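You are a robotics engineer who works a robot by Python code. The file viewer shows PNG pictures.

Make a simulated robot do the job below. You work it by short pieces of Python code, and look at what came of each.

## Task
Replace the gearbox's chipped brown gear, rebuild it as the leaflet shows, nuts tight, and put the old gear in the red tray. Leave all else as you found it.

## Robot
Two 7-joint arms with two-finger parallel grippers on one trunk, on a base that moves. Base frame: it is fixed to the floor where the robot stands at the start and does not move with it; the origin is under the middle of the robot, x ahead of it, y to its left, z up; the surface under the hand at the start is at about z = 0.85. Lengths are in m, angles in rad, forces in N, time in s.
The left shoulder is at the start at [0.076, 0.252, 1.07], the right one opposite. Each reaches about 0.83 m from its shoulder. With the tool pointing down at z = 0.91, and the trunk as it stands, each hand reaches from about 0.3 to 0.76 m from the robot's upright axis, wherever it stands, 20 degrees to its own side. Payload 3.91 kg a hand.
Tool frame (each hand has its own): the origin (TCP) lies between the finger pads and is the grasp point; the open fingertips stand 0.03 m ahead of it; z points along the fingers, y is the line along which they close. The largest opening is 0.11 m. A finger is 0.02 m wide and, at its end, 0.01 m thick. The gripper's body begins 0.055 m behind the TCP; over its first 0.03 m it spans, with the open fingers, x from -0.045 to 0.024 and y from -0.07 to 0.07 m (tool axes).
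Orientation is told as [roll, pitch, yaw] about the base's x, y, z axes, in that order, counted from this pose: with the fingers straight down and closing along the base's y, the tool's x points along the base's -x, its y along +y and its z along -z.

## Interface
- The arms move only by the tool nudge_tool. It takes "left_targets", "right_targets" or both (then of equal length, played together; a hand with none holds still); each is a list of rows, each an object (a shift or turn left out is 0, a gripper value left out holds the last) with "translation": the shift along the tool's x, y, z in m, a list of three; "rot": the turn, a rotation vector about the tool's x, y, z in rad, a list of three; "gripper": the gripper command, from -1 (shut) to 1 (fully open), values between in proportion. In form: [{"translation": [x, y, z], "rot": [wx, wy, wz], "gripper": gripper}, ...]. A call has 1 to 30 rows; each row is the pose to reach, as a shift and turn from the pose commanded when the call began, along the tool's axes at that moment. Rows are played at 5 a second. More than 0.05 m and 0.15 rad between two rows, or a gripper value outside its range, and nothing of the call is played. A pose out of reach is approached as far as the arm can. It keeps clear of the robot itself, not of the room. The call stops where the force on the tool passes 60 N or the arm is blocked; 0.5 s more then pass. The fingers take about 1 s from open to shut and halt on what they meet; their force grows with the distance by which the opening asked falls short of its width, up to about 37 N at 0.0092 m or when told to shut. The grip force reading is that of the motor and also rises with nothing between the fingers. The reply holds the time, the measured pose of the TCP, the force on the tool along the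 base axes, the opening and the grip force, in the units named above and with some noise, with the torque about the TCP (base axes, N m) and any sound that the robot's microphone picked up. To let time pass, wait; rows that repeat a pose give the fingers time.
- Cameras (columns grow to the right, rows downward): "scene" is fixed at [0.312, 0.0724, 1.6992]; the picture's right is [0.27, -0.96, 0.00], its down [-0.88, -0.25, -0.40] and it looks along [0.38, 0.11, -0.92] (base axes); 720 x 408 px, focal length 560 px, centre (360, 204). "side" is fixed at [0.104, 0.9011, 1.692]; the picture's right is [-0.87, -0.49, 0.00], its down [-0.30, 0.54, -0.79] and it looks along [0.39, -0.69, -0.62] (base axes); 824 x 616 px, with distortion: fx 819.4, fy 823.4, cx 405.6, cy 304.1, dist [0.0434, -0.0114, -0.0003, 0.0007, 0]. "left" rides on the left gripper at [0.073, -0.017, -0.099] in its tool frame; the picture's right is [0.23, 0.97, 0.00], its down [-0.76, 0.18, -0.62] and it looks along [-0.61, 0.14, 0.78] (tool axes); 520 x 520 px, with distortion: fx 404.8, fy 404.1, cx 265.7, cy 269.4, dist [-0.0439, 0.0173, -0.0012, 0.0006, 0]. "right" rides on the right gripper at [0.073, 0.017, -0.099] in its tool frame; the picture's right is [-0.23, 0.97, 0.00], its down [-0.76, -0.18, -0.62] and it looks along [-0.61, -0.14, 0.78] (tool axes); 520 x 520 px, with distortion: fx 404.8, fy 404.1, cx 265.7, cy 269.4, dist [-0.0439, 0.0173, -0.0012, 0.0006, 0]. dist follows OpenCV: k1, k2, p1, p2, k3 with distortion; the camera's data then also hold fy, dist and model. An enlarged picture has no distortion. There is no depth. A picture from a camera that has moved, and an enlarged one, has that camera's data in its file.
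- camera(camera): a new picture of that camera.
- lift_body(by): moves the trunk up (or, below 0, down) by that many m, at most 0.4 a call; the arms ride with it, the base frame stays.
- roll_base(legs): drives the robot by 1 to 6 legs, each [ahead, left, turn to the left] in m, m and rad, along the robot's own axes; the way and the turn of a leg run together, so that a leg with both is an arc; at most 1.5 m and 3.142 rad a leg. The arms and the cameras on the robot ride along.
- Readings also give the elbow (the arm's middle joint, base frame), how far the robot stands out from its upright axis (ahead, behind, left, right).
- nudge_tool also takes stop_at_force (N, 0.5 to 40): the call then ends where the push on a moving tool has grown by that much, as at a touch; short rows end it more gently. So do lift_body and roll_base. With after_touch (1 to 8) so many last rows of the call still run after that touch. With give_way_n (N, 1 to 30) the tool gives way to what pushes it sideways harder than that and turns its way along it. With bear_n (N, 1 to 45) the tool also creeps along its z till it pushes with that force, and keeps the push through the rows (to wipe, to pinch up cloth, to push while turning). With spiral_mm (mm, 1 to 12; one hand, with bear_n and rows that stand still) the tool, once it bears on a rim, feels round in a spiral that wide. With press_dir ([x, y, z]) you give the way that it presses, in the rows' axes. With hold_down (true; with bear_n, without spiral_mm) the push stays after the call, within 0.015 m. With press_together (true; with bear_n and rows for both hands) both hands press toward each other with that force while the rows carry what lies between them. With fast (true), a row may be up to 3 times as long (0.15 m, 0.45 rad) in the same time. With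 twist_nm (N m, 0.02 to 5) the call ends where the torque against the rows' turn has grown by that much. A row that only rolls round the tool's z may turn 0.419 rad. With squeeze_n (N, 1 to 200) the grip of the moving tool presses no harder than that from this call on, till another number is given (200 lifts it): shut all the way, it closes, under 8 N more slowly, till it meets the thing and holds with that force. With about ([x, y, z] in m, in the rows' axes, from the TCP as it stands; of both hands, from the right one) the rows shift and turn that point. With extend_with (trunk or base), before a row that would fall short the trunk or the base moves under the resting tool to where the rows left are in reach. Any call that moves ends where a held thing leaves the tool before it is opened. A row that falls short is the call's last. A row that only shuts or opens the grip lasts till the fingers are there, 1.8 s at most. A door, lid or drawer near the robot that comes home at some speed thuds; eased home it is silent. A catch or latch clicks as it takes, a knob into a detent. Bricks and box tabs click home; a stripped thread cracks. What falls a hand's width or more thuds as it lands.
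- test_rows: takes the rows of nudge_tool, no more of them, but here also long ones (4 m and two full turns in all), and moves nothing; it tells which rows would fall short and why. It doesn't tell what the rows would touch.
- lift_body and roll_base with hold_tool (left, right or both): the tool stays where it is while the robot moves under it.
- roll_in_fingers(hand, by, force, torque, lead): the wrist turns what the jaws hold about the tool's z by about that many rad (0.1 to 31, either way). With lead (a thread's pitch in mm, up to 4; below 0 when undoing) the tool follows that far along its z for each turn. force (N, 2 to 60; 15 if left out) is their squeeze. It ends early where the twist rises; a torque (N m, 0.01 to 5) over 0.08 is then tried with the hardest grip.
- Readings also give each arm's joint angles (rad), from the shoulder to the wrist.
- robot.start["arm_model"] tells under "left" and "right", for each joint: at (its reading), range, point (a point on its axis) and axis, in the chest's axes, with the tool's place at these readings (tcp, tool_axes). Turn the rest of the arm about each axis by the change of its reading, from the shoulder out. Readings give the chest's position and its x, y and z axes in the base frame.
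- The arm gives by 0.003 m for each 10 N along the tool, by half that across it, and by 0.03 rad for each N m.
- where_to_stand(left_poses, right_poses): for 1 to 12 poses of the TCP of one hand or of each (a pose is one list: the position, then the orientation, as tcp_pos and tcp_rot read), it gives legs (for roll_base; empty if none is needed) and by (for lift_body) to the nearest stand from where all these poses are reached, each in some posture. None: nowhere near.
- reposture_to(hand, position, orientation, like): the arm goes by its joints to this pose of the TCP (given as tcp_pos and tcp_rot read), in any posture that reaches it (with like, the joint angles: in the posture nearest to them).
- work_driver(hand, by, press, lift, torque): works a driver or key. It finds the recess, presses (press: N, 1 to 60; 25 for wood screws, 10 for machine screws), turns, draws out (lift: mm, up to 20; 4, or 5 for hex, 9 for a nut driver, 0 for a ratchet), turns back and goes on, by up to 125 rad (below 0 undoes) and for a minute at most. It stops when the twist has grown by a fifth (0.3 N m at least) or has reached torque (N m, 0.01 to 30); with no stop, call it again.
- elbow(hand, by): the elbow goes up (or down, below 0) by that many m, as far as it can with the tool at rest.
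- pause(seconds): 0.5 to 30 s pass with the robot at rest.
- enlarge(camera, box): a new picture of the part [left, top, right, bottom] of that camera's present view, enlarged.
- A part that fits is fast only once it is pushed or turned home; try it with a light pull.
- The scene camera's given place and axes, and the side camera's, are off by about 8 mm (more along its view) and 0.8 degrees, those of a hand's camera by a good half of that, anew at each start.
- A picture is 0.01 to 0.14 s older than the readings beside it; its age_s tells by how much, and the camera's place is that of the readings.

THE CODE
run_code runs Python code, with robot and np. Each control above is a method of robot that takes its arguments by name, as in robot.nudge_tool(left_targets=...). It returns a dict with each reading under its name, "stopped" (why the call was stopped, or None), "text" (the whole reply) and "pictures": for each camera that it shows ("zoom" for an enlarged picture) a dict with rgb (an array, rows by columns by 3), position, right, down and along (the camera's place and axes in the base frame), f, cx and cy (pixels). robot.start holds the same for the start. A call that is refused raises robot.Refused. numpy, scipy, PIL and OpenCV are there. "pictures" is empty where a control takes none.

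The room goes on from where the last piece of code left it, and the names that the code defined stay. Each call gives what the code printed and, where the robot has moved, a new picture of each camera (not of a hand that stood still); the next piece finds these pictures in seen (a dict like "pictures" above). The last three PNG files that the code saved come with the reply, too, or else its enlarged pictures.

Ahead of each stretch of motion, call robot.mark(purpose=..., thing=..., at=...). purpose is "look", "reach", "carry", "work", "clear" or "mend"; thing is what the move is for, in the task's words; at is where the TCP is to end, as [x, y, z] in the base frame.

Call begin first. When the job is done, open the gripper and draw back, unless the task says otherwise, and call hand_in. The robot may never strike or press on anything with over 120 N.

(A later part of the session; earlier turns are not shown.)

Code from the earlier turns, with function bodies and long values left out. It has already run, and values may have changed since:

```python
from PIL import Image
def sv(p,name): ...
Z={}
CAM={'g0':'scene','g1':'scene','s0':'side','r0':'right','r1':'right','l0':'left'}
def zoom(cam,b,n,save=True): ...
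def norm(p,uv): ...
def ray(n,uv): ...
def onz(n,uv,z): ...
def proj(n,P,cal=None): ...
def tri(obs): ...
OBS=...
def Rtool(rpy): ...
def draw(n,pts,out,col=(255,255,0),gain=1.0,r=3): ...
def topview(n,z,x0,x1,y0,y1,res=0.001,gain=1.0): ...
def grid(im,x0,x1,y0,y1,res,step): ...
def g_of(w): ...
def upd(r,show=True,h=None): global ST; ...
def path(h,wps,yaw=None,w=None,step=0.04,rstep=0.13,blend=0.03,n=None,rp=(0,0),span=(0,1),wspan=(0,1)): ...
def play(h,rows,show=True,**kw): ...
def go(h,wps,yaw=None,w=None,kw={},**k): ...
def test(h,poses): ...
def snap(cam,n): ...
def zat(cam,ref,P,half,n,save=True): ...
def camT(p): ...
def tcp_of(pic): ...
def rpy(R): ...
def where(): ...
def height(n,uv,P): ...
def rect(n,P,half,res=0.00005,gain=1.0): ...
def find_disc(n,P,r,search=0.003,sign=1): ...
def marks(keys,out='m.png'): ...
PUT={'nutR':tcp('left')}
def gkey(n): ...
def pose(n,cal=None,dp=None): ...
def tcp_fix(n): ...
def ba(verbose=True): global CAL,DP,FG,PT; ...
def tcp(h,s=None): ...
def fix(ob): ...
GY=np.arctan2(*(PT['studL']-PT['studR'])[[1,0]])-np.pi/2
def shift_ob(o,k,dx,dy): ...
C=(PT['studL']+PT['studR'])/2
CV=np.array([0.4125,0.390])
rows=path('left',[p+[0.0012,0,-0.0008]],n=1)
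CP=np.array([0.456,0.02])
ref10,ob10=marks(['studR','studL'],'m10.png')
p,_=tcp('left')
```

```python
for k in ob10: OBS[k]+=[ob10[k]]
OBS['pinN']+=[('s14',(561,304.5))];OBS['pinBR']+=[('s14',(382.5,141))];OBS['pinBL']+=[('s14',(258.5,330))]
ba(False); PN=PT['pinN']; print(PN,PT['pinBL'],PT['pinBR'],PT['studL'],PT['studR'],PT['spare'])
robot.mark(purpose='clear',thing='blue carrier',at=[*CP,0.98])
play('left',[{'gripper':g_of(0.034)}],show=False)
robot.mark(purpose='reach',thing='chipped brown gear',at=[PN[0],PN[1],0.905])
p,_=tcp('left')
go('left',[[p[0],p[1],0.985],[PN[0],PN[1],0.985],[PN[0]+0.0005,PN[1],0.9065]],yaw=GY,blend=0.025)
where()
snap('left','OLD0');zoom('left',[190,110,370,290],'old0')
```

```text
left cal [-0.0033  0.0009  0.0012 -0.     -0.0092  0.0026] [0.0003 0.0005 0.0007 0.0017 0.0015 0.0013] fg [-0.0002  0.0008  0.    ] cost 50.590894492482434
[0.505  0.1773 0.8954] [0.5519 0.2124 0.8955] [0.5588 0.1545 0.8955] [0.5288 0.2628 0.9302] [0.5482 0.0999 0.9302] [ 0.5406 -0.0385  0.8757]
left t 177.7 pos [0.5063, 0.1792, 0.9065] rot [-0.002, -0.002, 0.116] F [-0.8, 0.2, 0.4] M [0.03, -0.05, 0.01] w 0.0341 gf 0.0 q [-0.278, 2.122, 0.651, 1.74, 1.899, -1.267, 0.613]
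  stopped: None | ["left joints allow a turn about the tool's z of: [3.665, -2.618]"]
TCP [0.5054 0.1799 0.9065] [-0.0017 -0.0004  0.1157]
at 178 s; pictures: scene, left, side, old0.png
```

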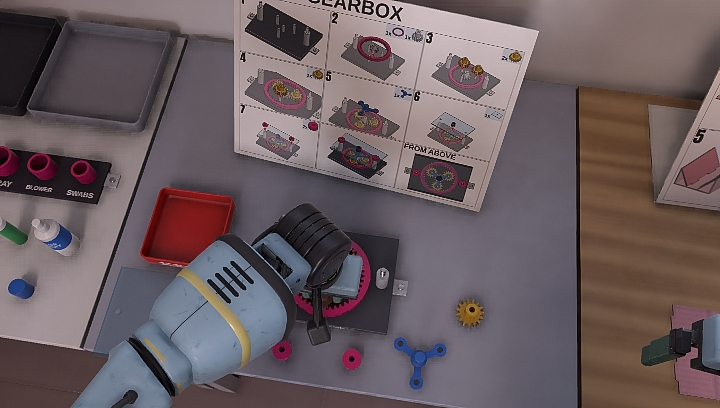

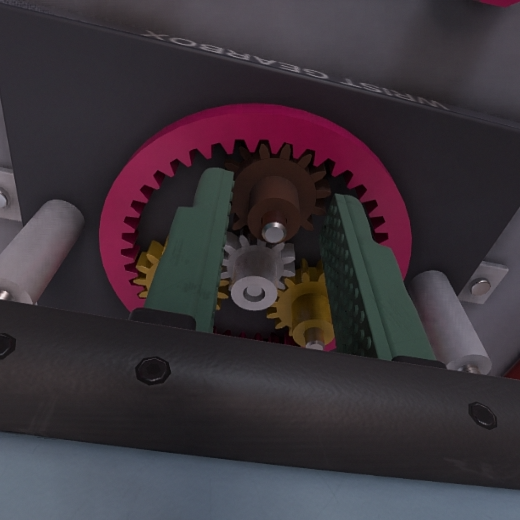

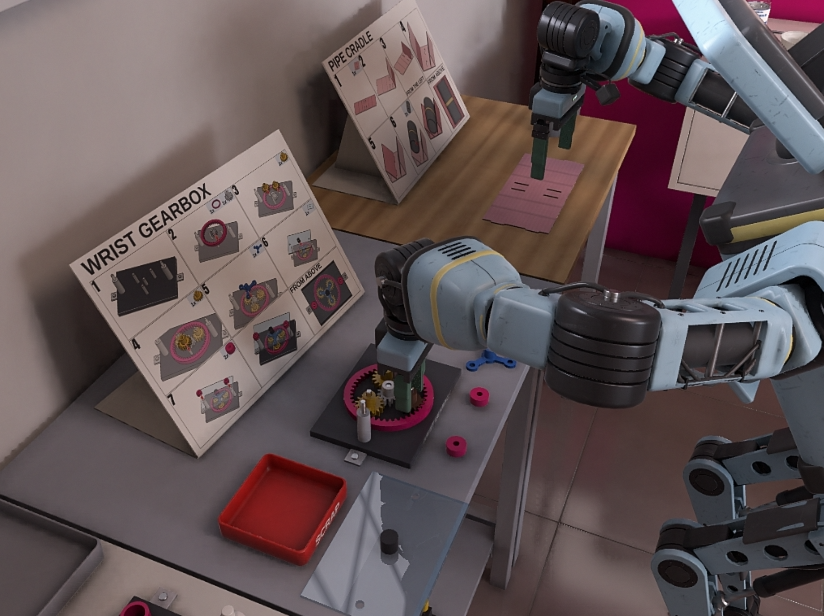

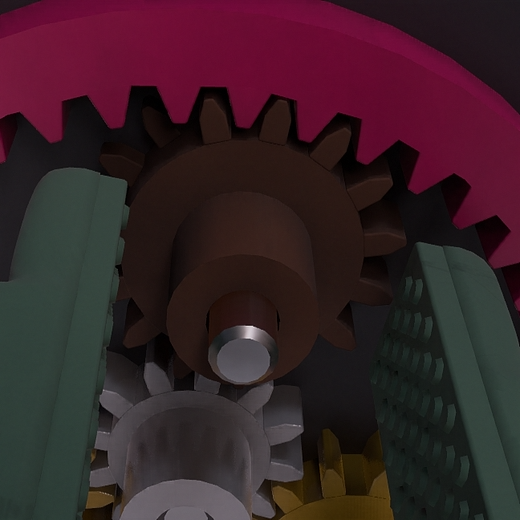

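```python
d=onz('old0',(243,361),PN[2])-tcp_of(Z['old0'])[0]; print(d)
p,_=tcp('left')
rows=path('left',[p+[d[0],d[1]*0.9,-0.001]],n=2); rows[0]['gripper']=g_of(0.030);rows[1]['gripper']=g_of(0.025); rows.append({**rows[1],'gripper':-1.0})
play('left',rows,squeeze_n=30)
PUT['old_on']=where()
snap('left','OLD1');zoom('left',[190,110,370,290],'old1')
TR=np.array([0.548,0.412])
robot.mark(purpose='carry',thing='chipped brown gear',at=[*TR,0.897])
p,_=tcp('left')
go('left',[[p[0],p[1],p[2]+0.042]],n=6,kw=dict(stop_at_force=15))
where()
snap('left','OLD2');zoom('left',[190,110,370,290],'old2');zoom('side',[340,345,440,430],'s15')
```

```text
[ 0.     -0.0019 -0.011 ]
left t 178.9 pos [0.5051, 0.1766, 0.9045] rot [0.0, -0.003, 0.122] F [0.1, 3.5, 0.3] M [0.03, -0.01, 0.01] w 0.0167 gf 25.9 q [-0.278, 2.126, 0.649, 1.747, 1.897, -1.262, 0.628]
  stopped: None | ["left joints allow a turn about the tool's z of: [3.665, -2.618]"]
TCP [0.5046 0.1764 0.905 ] [ 0.     -0.0005  0.121 ]
left t 181.2 pos [0.506, 0.1746, 0.9457] rot [0.0, -0.003, 0.122] F [0.3, 0.2, -1.7] M [0.02, 0.0, -0.03] w 0.0167 gf 25.8 q [-0.202, 2.135, 0.67, 1.728, 1.946, -1.351, 0.611]
  stopped: None | ["left joints allow a turn about the tool's z of: [3.665, -2.618]"]
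TCP [0.506  0.1757 0.9468] [-0.0004 -0.001   0.1211]
at 181 s; pictures: scene, left, side, old1.png, old2.png, s15.png
```

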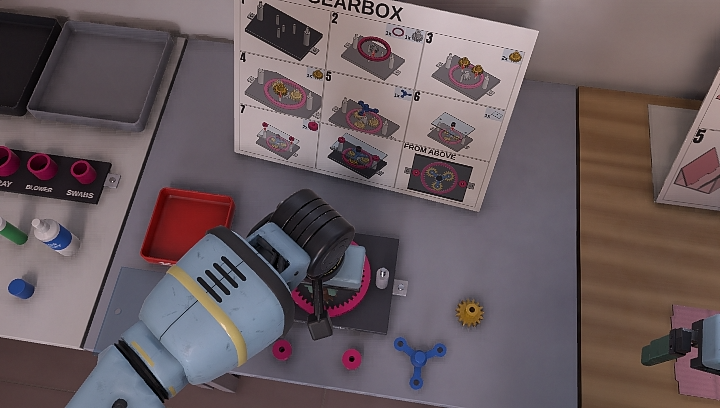

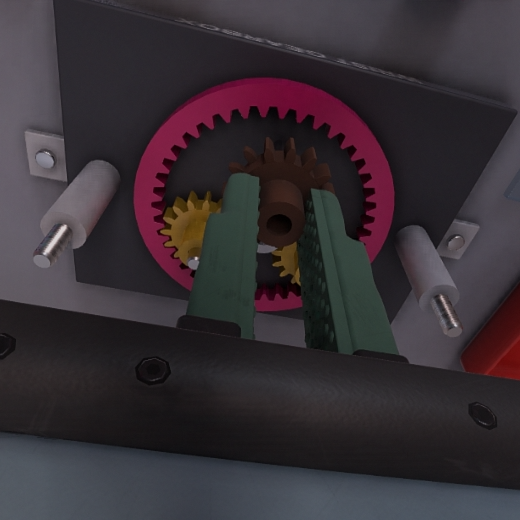

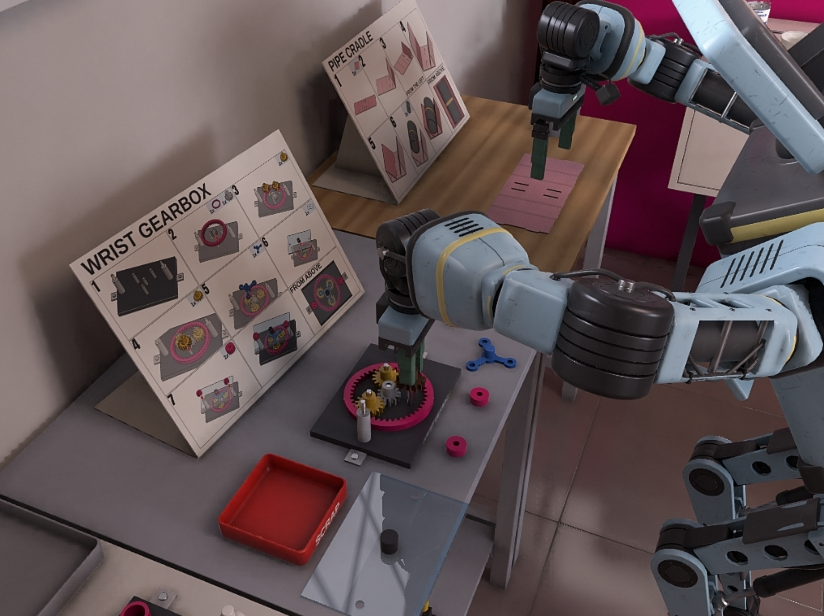

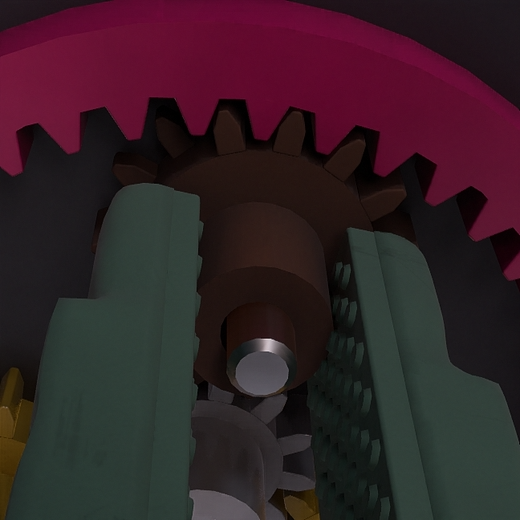

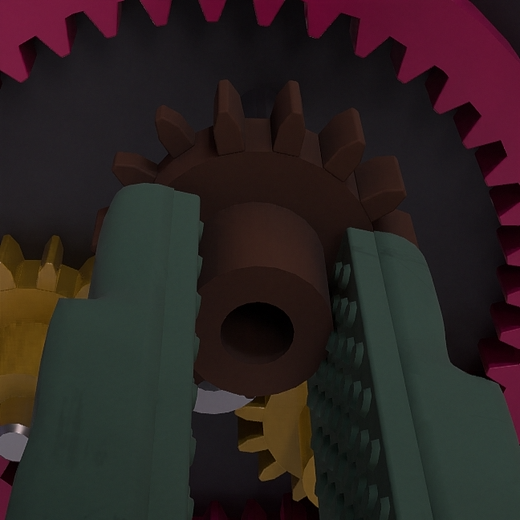

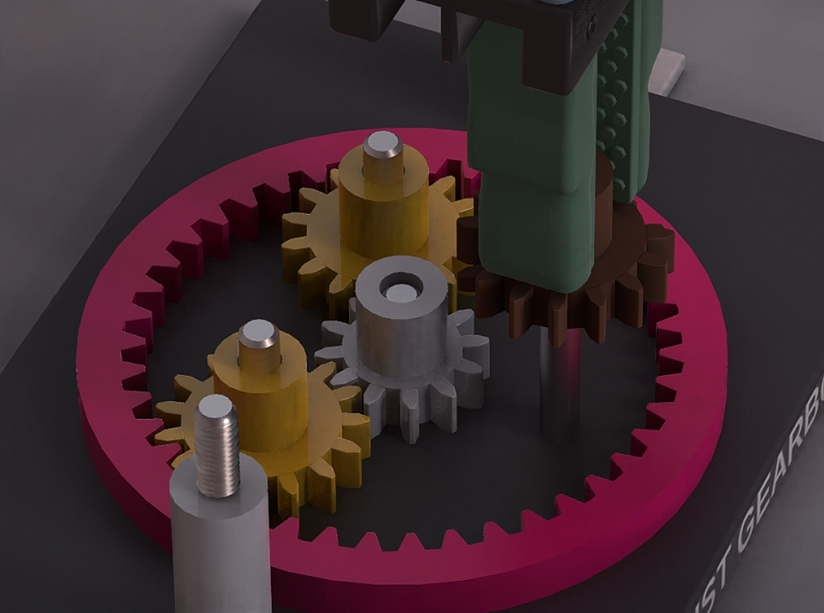

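```python
ref11,ob11=marks(['studR','studL'],'m11.png')
p,_=tcp('left')
go('left',[[p[0],p[1],1.0],[*TR,1.0],[*TR,0.906]],blend=0.03)
p,_=tcp('left')
go('left',[[p[0],p[1],0.888]],n=4,kw=dict(stop_at_force=3))
where()
zoom('scene',[290,245,370,313],'g9');zoom('scene',[420,280,520,348],'g10')
```

```text
studR off mm [1.35 0.25] score 0.58
studL off mm [1.25 1.6 ] score 0.5
left t 184.0 pos [0.5472, 0.4121, 0.9037] rot [0.0, -0.003, 0.122] F [0.3, -0.4, 0.4] M [-0.02, -0.01, 0.05] w 0.0167 gf 26.2 q [-0.578, 2.157, 0.707, 0.803, 2.091, -1.4, -0.209]
  stopped: None | ["left joints allow a turn about the tool's z of: [2.793, -3.316]"]
left t 185.3 pos [0.5484, 0.4121, 0.8969] rot [0.0, -0.003, 0.122] F [0.5, 0.1, 0.2] M [0.02, -0.01, 0.05] w 0.0167 gf 25.9 q [-0.593, 2.157, 0.709, 0.808, 2.093, -1.382, -0.208]
  stopped: stopped in row 4 (left hand): the force on the tool changed by as much as was asked; the commanded pose now lies on the row's line, as far along as the tool got | ["left joints allow a turn about the tool's z of: [2.793, -3.316]", "stopped in row 4 (left hand): the force on the tool changed by as much as was asked; the commanded pose now lies on the row's line, as far along as the tool got"]
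TCP [0.5482 0.4112 0.8979] [-0.0011 -0.0013  0.1207]
at 185 s; pictures: scene, left, side, m11.png, g9.png, g10.png
```

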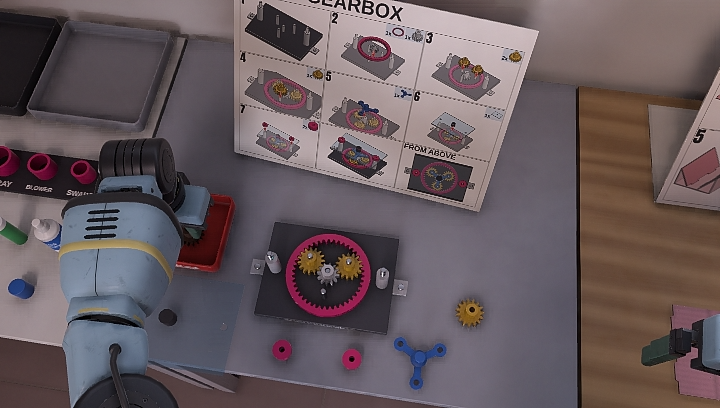

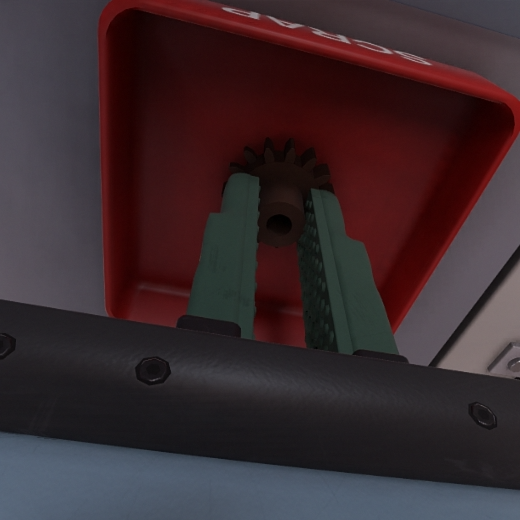

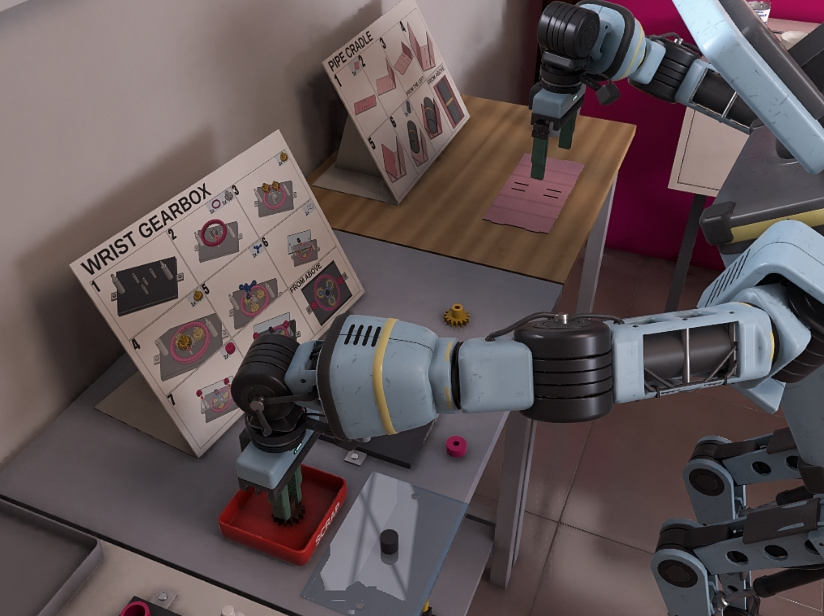

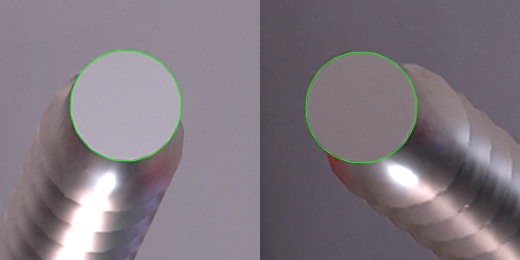

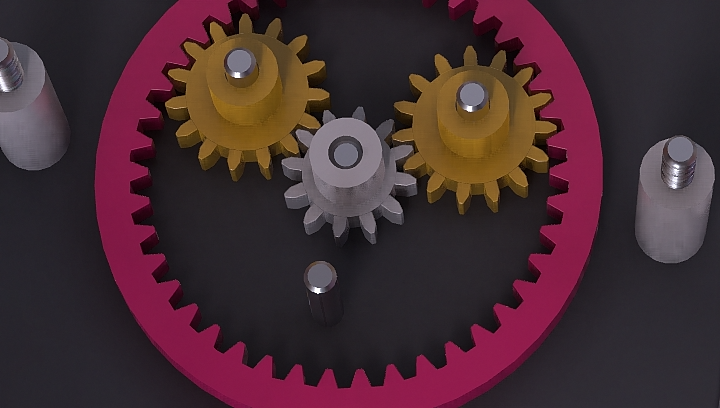

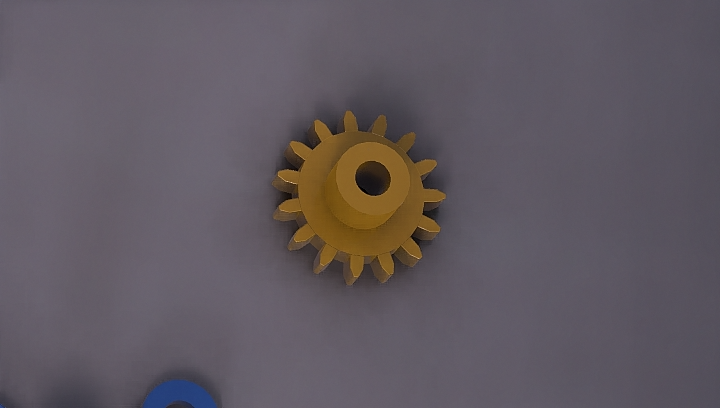

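```python
for k in ob11: OBS[k]+=[ob11[k]]
def phase(n,uvs,z,c=None,N=16):
    P=np.array([onz(n,u,z)[:2] for u in uvs])
    if c is None:
        A=np.c_[2*P,np.ones(len(P))]; c=np.linalg.lstsq(A,(P**2).sum(1),rcond=None)[0][:2]
    a=np.arctan2(P[:,1]-c[1],P[:,0]-c[0]); ph=np.angle(np.exp(1j*N*a).mean())/N
    print(n,'c',c,'r',np.linalg.norm(P-c,axis=1).mean().round(4),'phase deg',np.degrees(ph).round(2),np.degrees((a-ph+np.pi/N)%(2*np.pi/N)-np.pi/N).round(1)); return ph
ps=phase('g10',[(348.5,110),(383,115),(414,133),(436,162),(445,196),(439,230),(419,259),(388,276),(353,279),(319,268),(292,244),(277,212),(276,176),(290,143),(316,120)],0.860)
ps2=phase('l1c',[(62,165),(107,157),(164,171),(205,192),(246,234)][:0]+[(43,128),(104,118),(170,138),(231,180),(279,235),(300,296),(294,348),(265,386),(214,403)],0.860)
po=phase('g7',[(245,284),(242,316),(254,347),(278,372),(310,383),(379,369),(401,342),(410,306),(404,271),(262,251)],0.872)
po2=phase('old0',[(211,97),(280,101),(346,128),(390,178),(103,161)],0.872,c=onz('old0',(243,361),PN[2])[:2])
pr=phase('old0',[(214,87),(283,95)],0.872,c=onz('old0',(243,361),PN[2])[:2])
Image.fromarray(np.hstack([rect('g7',np.r_[PN[:2],0.872],0.04,0.00015,1.8),rect('g9',np.r_[PN[:2],0.872],0.04,0.00015,1.8)])).save('a.png')
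```

```text
g10 c [ 0.5399 -0.0383] r 0.0212 phase deg -11.03 [ 6.8  5.9  4.9  3.7  2.7  1.3 -1.2 -3.6 -4.9 -5.6 -6.1 -6.6 -8.8 10.6  8.1]
l1c c [ 0.5404 -0.0382] r 0.021 phase deg 2.82 [ 6.5  4.1  3.3  2.   0.2 -2.  -3.4 -4.8 -6.9]
g7 c [0.5044 0.177 ] r 0.0209 phase deg 4.85 [-2.4 -2.7 -2.1 -0.4  0.5  4.2  4.9  8.  10.6 -5.5]
old0 c [0.5049 0.1784] r 0.0215 phase deg 6.39 [ 0.6  1.4  0.7 -0.  -2.8]
old0 c [0.5049 0.1784] r 0.0225 phase deg 6.42 [-0.9  0.9]
at 185 s; pictures: a.png
```

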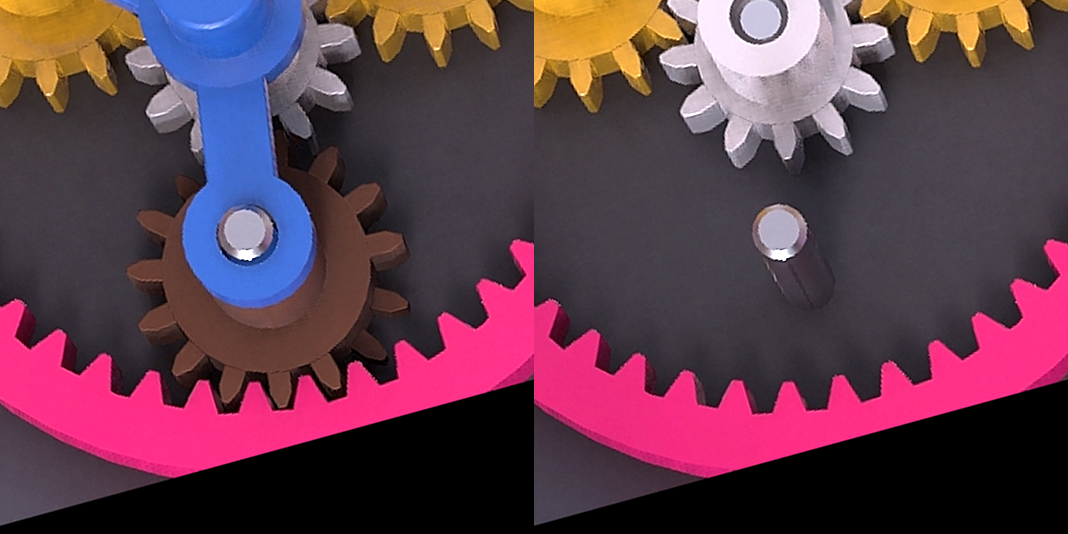

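```python
ps=phase('g10',[(348.5,110),(383,115),(414,133),(436,162),(445,196),(439,230),(419,259),(388,276),(353,279),(319,268),(292,244),(277,212),(276,176),(290,143),(316,120)],0.860,N=15)
ps2=phase('l1c',[(43,128),(104,118),(170,138),(231,180),(279,235),(300,296),(294,348),(265,386),(214,403)],0.860,N=15)
po=phase('g7',[(245,284),(242,316),(254,347),(278,372),(310,383),(379,369),(401,342),(410,306),(404,271),(262,251)],0.872,N=15)
po2=phase('old0',[(211,97),(280,101),(346,128),(390,178),(103,161)],0.872,c=onz('old0',(243,361),PN[2])[:2],N=15)
pr=phase('old0',[(214,87),(283,95)],0.872,c=onz('old0',(243,361),PN[2])[:2],N=15)
per=2*np.pi/15
dyaw=(ps-po+per/2)%per-per/2; print('grasp yaw',GY+dyaw)
S=PT['spare']; test('left',[(0.548,0.41,0.99,0.12),(S[0],S[1],0.99,GY+dyaw),(S[0],S[1],0.893,GY+dyaw)])
```

```text
g10 c [ 0.5399 -0.0383] r 0.0212 phase deg -4.56 [-1.2 -0.6 -0.   0.2  0.7  0.8 -0.2 -1.1 -0.9 -0.1  0.9  1.9  1.3 -0.4 -1.4]
l1c c [ 0.5404 -0.0382] r 0.021 phase deg -4.81 [ 0.6 -0.3  0.4  0.6  0.3 -0.3 -0.3 -0.2 -0.8]
g7 c [0.5044 0.177 ] r 0.0209 phase deg -5.5 [ 1.9  0.1 -0.7 -0.6 -1.1 -0.5 -1.2  0.4  1.5  0.3]
old0 c [0.5049 0.1784] r 0.0215 phase deg -5.11 [-1.5  0.9  1.7  2.5 -7.8]
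old0 c [0.5049 0.1784] r 0.0225 phase deg -6.33 [-1.6  1.6]
grasp yaw 0.1353932282766279
left every row is in reach
at 185 s; pictures: scene, side
```

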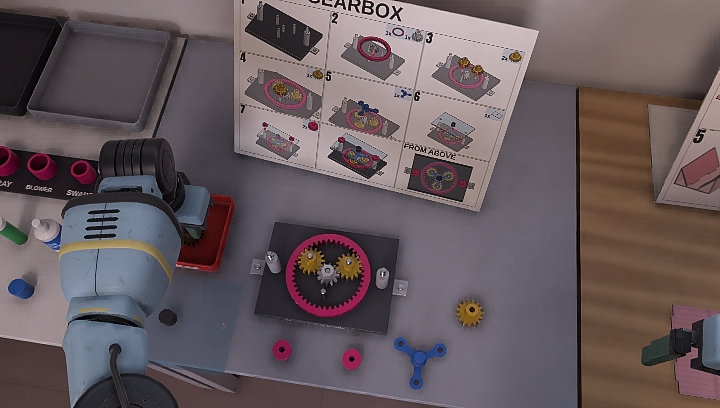

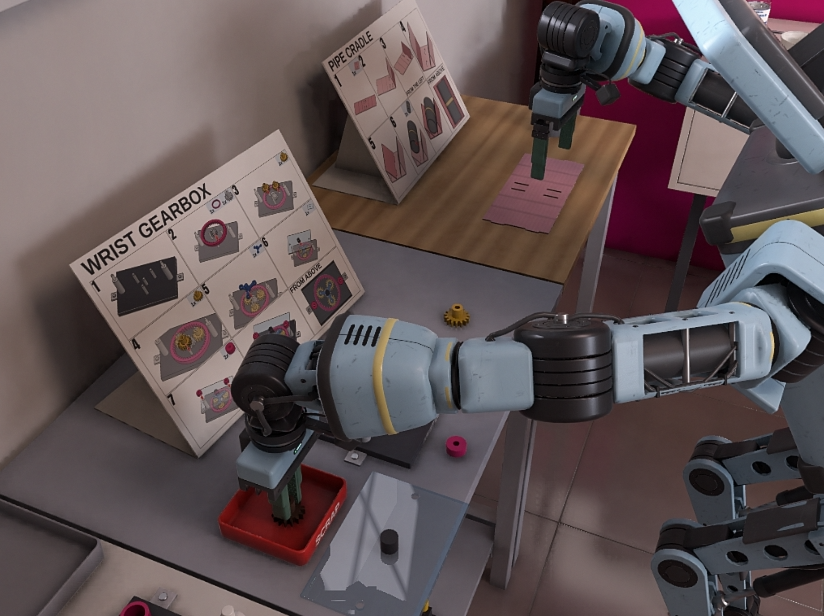

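```python
robot.mark(purpose='clear',thing='chipped brown gear',at=[*TR,0.99])
play('left',[{'gripper':g_of(0.036)}],show=False)
robot.mark(purpose='reach',thing='new gear',at=[S[0],S[1],0.893])
p,_=tcp('left')
go('left',[[p[0],p[1],0.995],[S[0],S[1],0.995],[S[0],S[1],0.897]],yaw=GY+dyaw,blend=0.04)
where()
snap('left','NEW0');zoom('left',[190,110,370,290],'new0')
Q,uv,s,v=find_disc('new0',S,0.0044,0.005,sign=-1); Image.fromarray(v).save('m.png'); dS=Q-tcp_of(Z['new0'])[0]; print(Q,s,dS)
```

```text
left t 190.3 pos [0.5408, -0.0373, 0.8939] rot [0.003, -0.003, 0.132] F [0.0, 1.1, -0.5] M [0.0, -0.02, -0.01] w 0.0357 gf 0.1 q [-0.661, 2.524, 1.122, 1.693, 1.831, -1.311, 1.108]
  stopped: None | ["left joints allow a turn about the tool's z of: [4.014, -1.92]"]
TCP [ 0.5416 -0.0365  0.8943] [ 0.0024 -0.0014  0.132 ]
[ 0.5418 -0.037   0.8757] 0.61451846 [-0.0003 -0.001  -0.0188]
at 190 s; pictures: scene, left, side, new0.png, m.png
```

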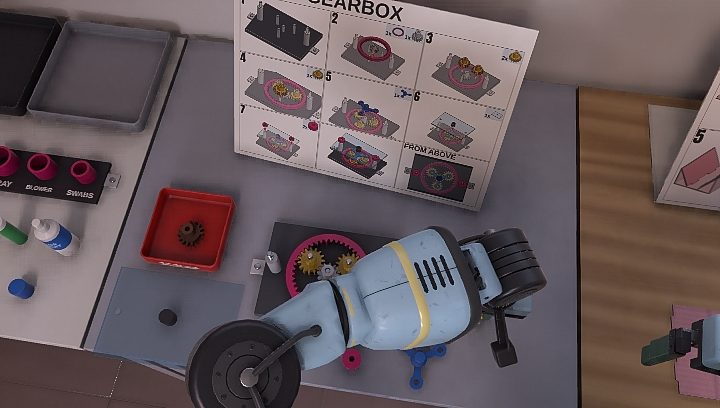

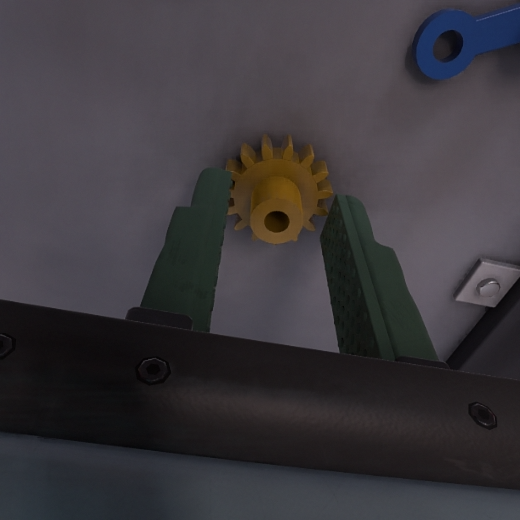

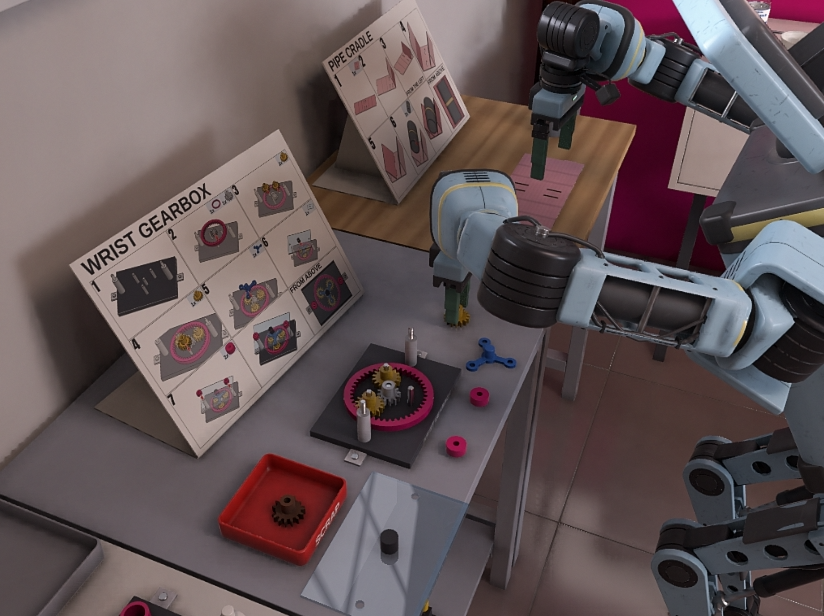

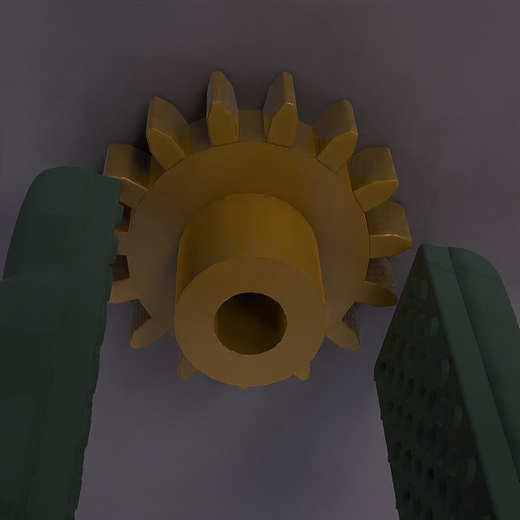

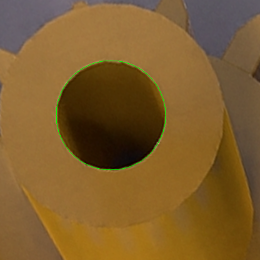

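```python
p,_=tcp('left')
rows=path('left',[p+[0,-0.0006,-0.001]],n=1); rows[0]['gripper']=g_of(0.025); rows.append({**rows[0],'gripper':-1.0})
play('left',rows,squeeze_n=30)
robot.mark(purpose='carry',thing='new gear',at=[PN[0],PN[1],0.905])
p,_=where()
go('left',[[p[0],p[1],1.0],[PN[0],PN[1],1.0],[PN[0],PN[1]-0.0005,0.947]],yaw=GY,blend=0.025,step=0.035)
where()
snap('left','NEW1');zoom('left',[190,110,370,290],'new1');zoom('side',[370,355,450,425],'s16')
ref,ob=marks(['studR','studL'])
```

```text
left t 191.4 pos [0.542, -0.039, 0.8927] rot [0.003, -0.003, 0.132] F [0.5, 0.6, -0.2] M [0.02, 0.01, 0.01] w 0.0168 gf 26.3 q [-0.661, 2.525, 1.121, 1.695, 1.831, -1.307, 1.112]
  stopped: None | ["left joints allow a turn about the tool's z of: [4.014, -1.92]"]
TCP [ 0.5409 -0.0387  0.8932] [ 0.0033 -0.0025  0.1316]
left t 194.7 pos [0.5033, 0.1771, 0.947] rot [-0.001, 0.0, 0.126] F [1.1, 0.3, -1.2] M [-0.03, 0.02, 0.01] w 0.0166 gf 25.8 q [-0.476, 2.012, 1.079, 1.731, 1.791, -1.538, 0.668]
  stopped: None | ["left joints allow a turn about the tool's z of: [3.665, -2.269]"]
TCP [0.503  0.1772 0.9472] [-0.0009  0.0012  0.1256]
studR off mm [-0.55 -0.45] score 0.45
studL off mm [-0.35 -0.9 ] score 0.42
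at 195 s; pictures: scene, left, side, new1.png, s16.png, m.png
```

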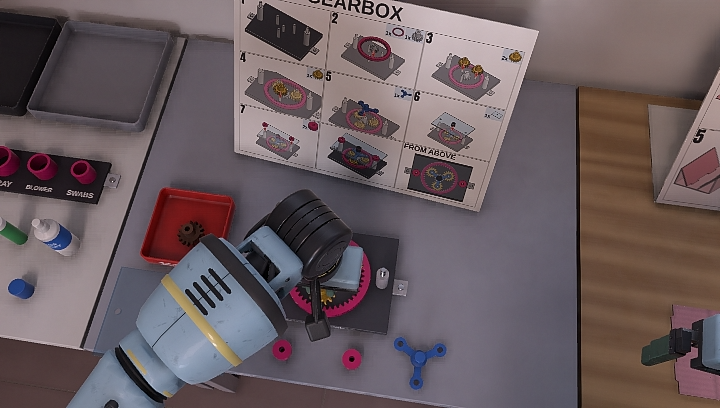

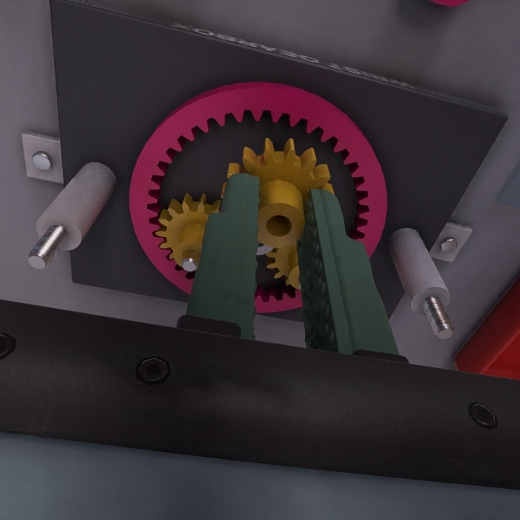

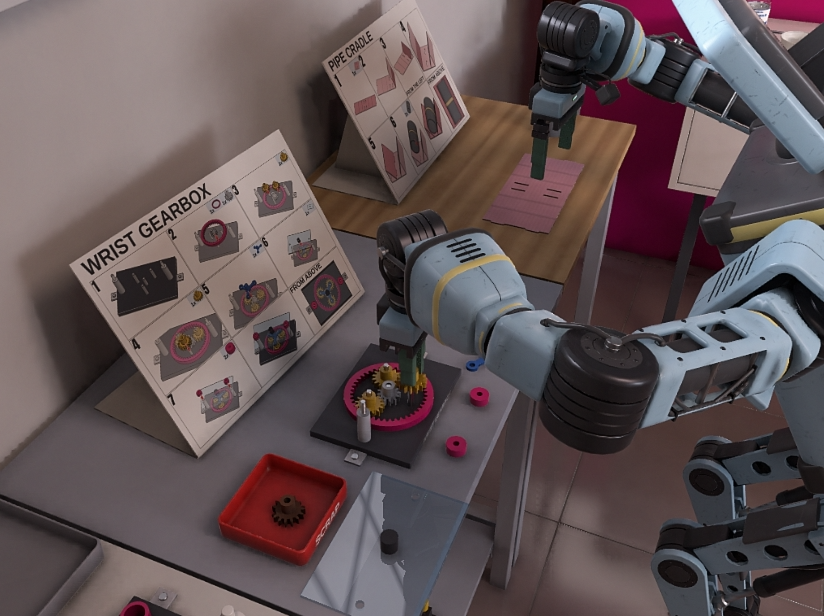

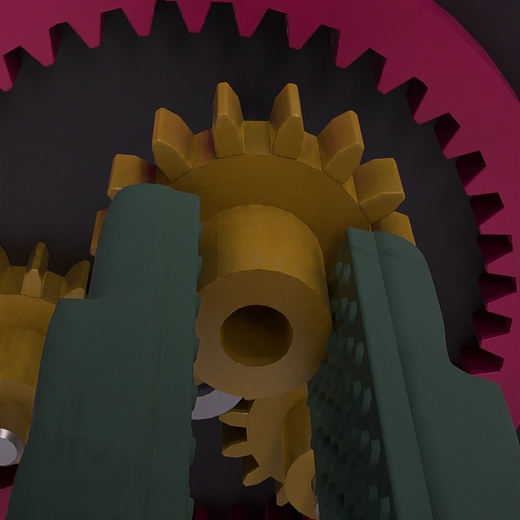

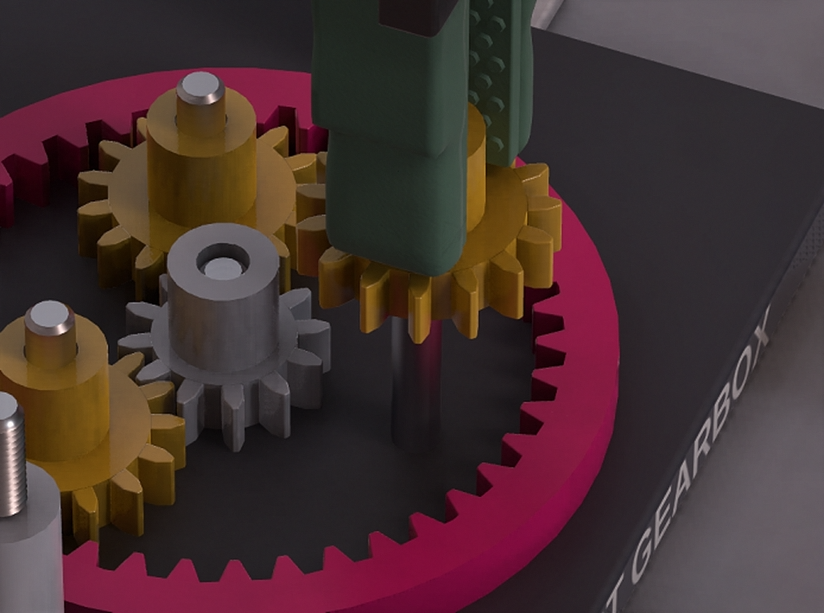

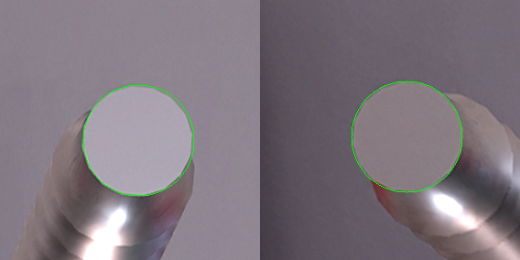

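```python
fix(ob); p,R=where()
B=onz('new1',(257,335),p[2]-0.0172); print('bore',B,'pin',PN)
d=PN[:2]-B[:2]; print(d)
go('left',[[p[0]+d[0],p[1]+d[1],0.9425]],yaw=GY,n=2)
ref,ob=marks(['studR','studL']); fix(ob); p,R=where()
zoom('left',[190,110,370,290],'new2',False)
B=onz('new2',(257,335),p[2]-0.0172); d=PN[:2]-B[:2]; print('left over',d)
if np.linalg.norm(d)<0.0015:
    go('left',[[p[0]+d[0]*0.7,p[1]+d[1]*0.7,0.939],[p[0]+d[0]*0.7,p[1]+d[1]*0.7,0.901]],n=10,blend=0.001,kw=dict(stop_at_force=6))
    where()
    snap('left','NEW3');zoom('left',[190,110,370,290],'new3');zoom('side',[370,355,450,425],'s17')
```

```text
fix [ 0.0001  0.0006  0.0003 -0.0001 -0.0001  0.0005] res [ 0.0159  0.1463  0.0828 -0.0534]
TCP [0.5029 0.1779 0.9476] [-0.001   0.0016  0.1259]
bore [0.5028 0.1777 0.9304] pin [0.505  0.1773 0.8954]
[ 0.0022 -0.0004]
left t 195.3 pos [0.5071, 0.178, 0.9425] rot [-0.003, 0.002, 0.118] F [-0.4, 0.6, -0.3] M [-0.01, 0.0, -0.01] w 0.0166 gf 25.6 q [-0.487, 2.019, 1.073, 1.724, 1.789, -1.524, 0.656]
  stopped: None | ["left joints allow a turn about the tool's z of: [3.665, -2.269]"]
studR off mm [-0.55  1.05] score 0.48
studL off mm [-0.95  0.95] score 0.42
fix [ 0.0007 -0.001   0.      0.0006  0.     -0.0014] res [ 0.0044 -0.2074 -0.1973  0.3086]
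TCP [0.5058 0.1776 0.9424] [-0.0024  0.0027  0.116 ]
left over [-0.0007 -0.0001]
left t 197.9 pos [0.5049, 0.1763, 0.9057] rot [-0.003, 0.002, 0.118] F [-0.6, 0.3, 0.6] M [0.02, 0.0, 0.01] w 0.0166 gf 26.1 q [-0.538, 2.014, 1.031, 1.744, 1.752, -1.438, 0.665]
  stopped: stopped in row 10 (left hand): the force on the tool changed by as much as was asked; the commanded pose now lies on the row's line, as far along as the tool got | ["left joints allow a turn about the tool's z of: [3.665, -2.269]", "stopped in row 10 (left hand): the force on the tool changed by as much as was asked; the commanded pose now lies on the row's line, as far along as the tool got"]
TCP [0.5053 0.1766 0.906 ] [-0.0024  0.0018  0.1172]
at 198 s; pictures: scene, left, side, m.png, new3.png, s17.png
```

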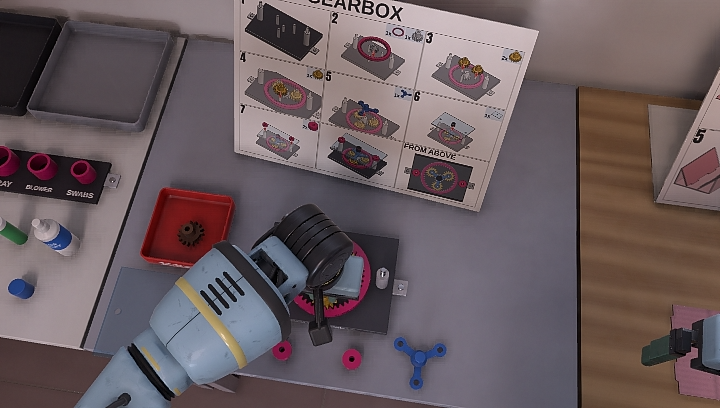

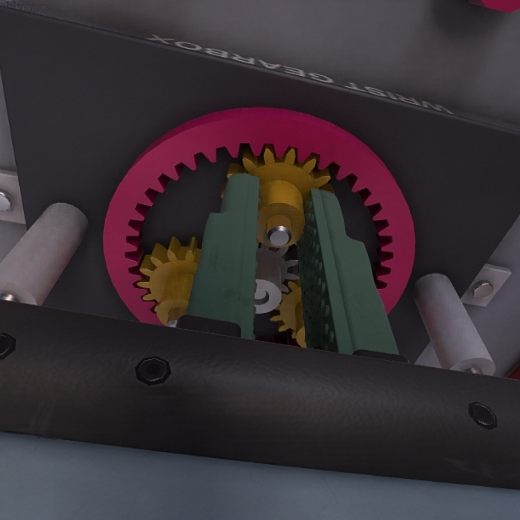

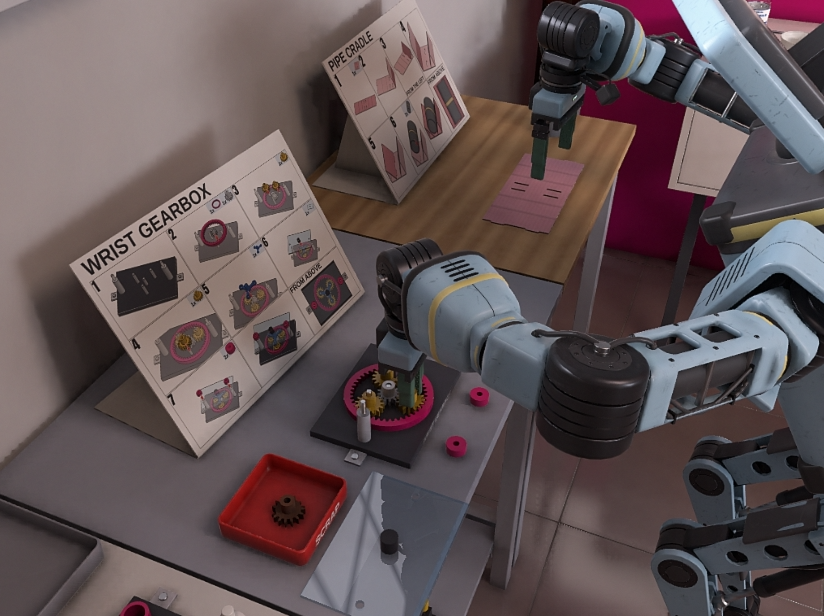

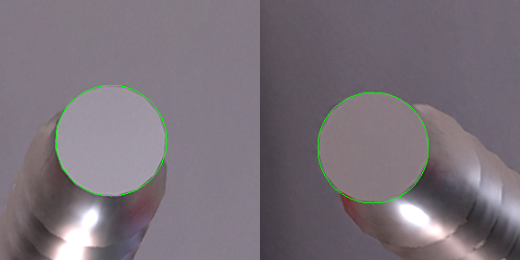

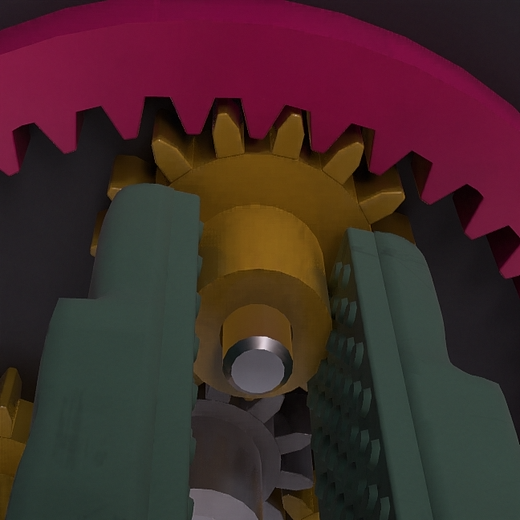

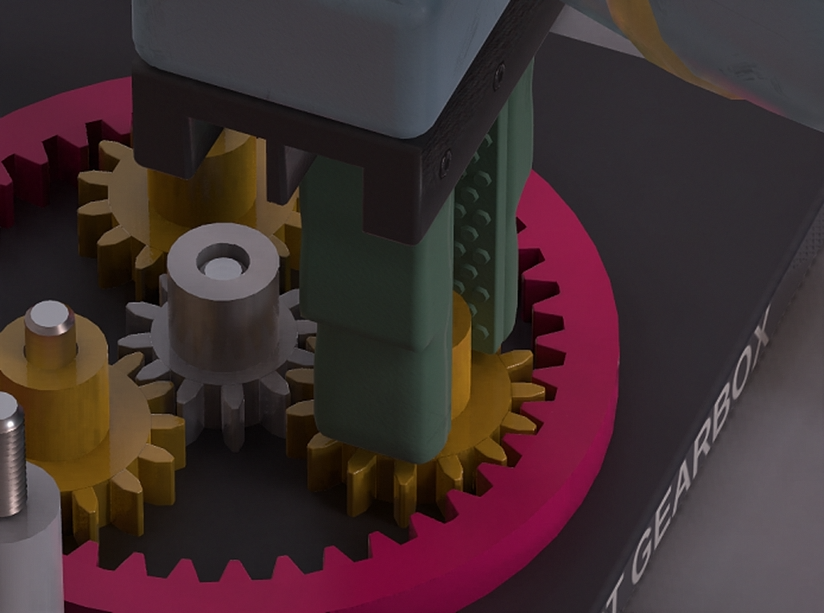

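```python
robot.mark(purpose='clear',thing='new gear',at=[PN[0],PN[1],0.98])
play('left',[{'gripper':g_of(0.034)}],show=False)
pc,Rc=PUT['car']
robot.mark(purpose='reach',thing='blue carrier',at=list(pc))
p,_=tcp('left')
go('left',[[p[0],p[1],0.985],[pc[0],pc[1],0.985],[pc[0],pc[1],pc[2]+0.002]],yaw=rpy(Rc)[2],blend=0.025)
where()
snap('left','CAR2');zoom('left',[250,65,350,165],'carN2',False);zoom('left',[150,175,240,265],'carBR2',False)
zoom('side',[340,345,440,430],'s18')
pk=tcp_of(Z['CAR2'])[0]
zoom('left',[230,165,330,265],'carK2')
Q,uv,s,v=find_disc('carN2',np.r_[pc[:2]+(PN-C)[:2],0.8545],0.0044,0.005,sign=1); Image.fromarray(v).save('m.png'); print(Q,s,Q[:2]-(PN-C)[:2]-pk[:2])
```

```text
left t 201.1 pos [0.4563, 0.0162, 0.8892] rot [0.002, -0.003, 0.11] F [-0.4, 0.6, 0.2] M [-0.03, 0.01, -0.01] w 0.0335 gf 0.0 q [-0.565, 2.25, 1.056, 2.066, 1.742, -1.307, 1.189]
  stopped: None | ["left joints allow a turn about the tool's z of: [4.189, -1.745]"]
TCP [0.4565 0.0161 0.8904] [ 0.0042 -0.0025  0.1093]
[0.4268 0.0114 0.8545] 0.123550326 [ 0.0038 -0.0005]
at 201 s; pictures: scene, left, side, s18.png, carK2.png, m.png
```

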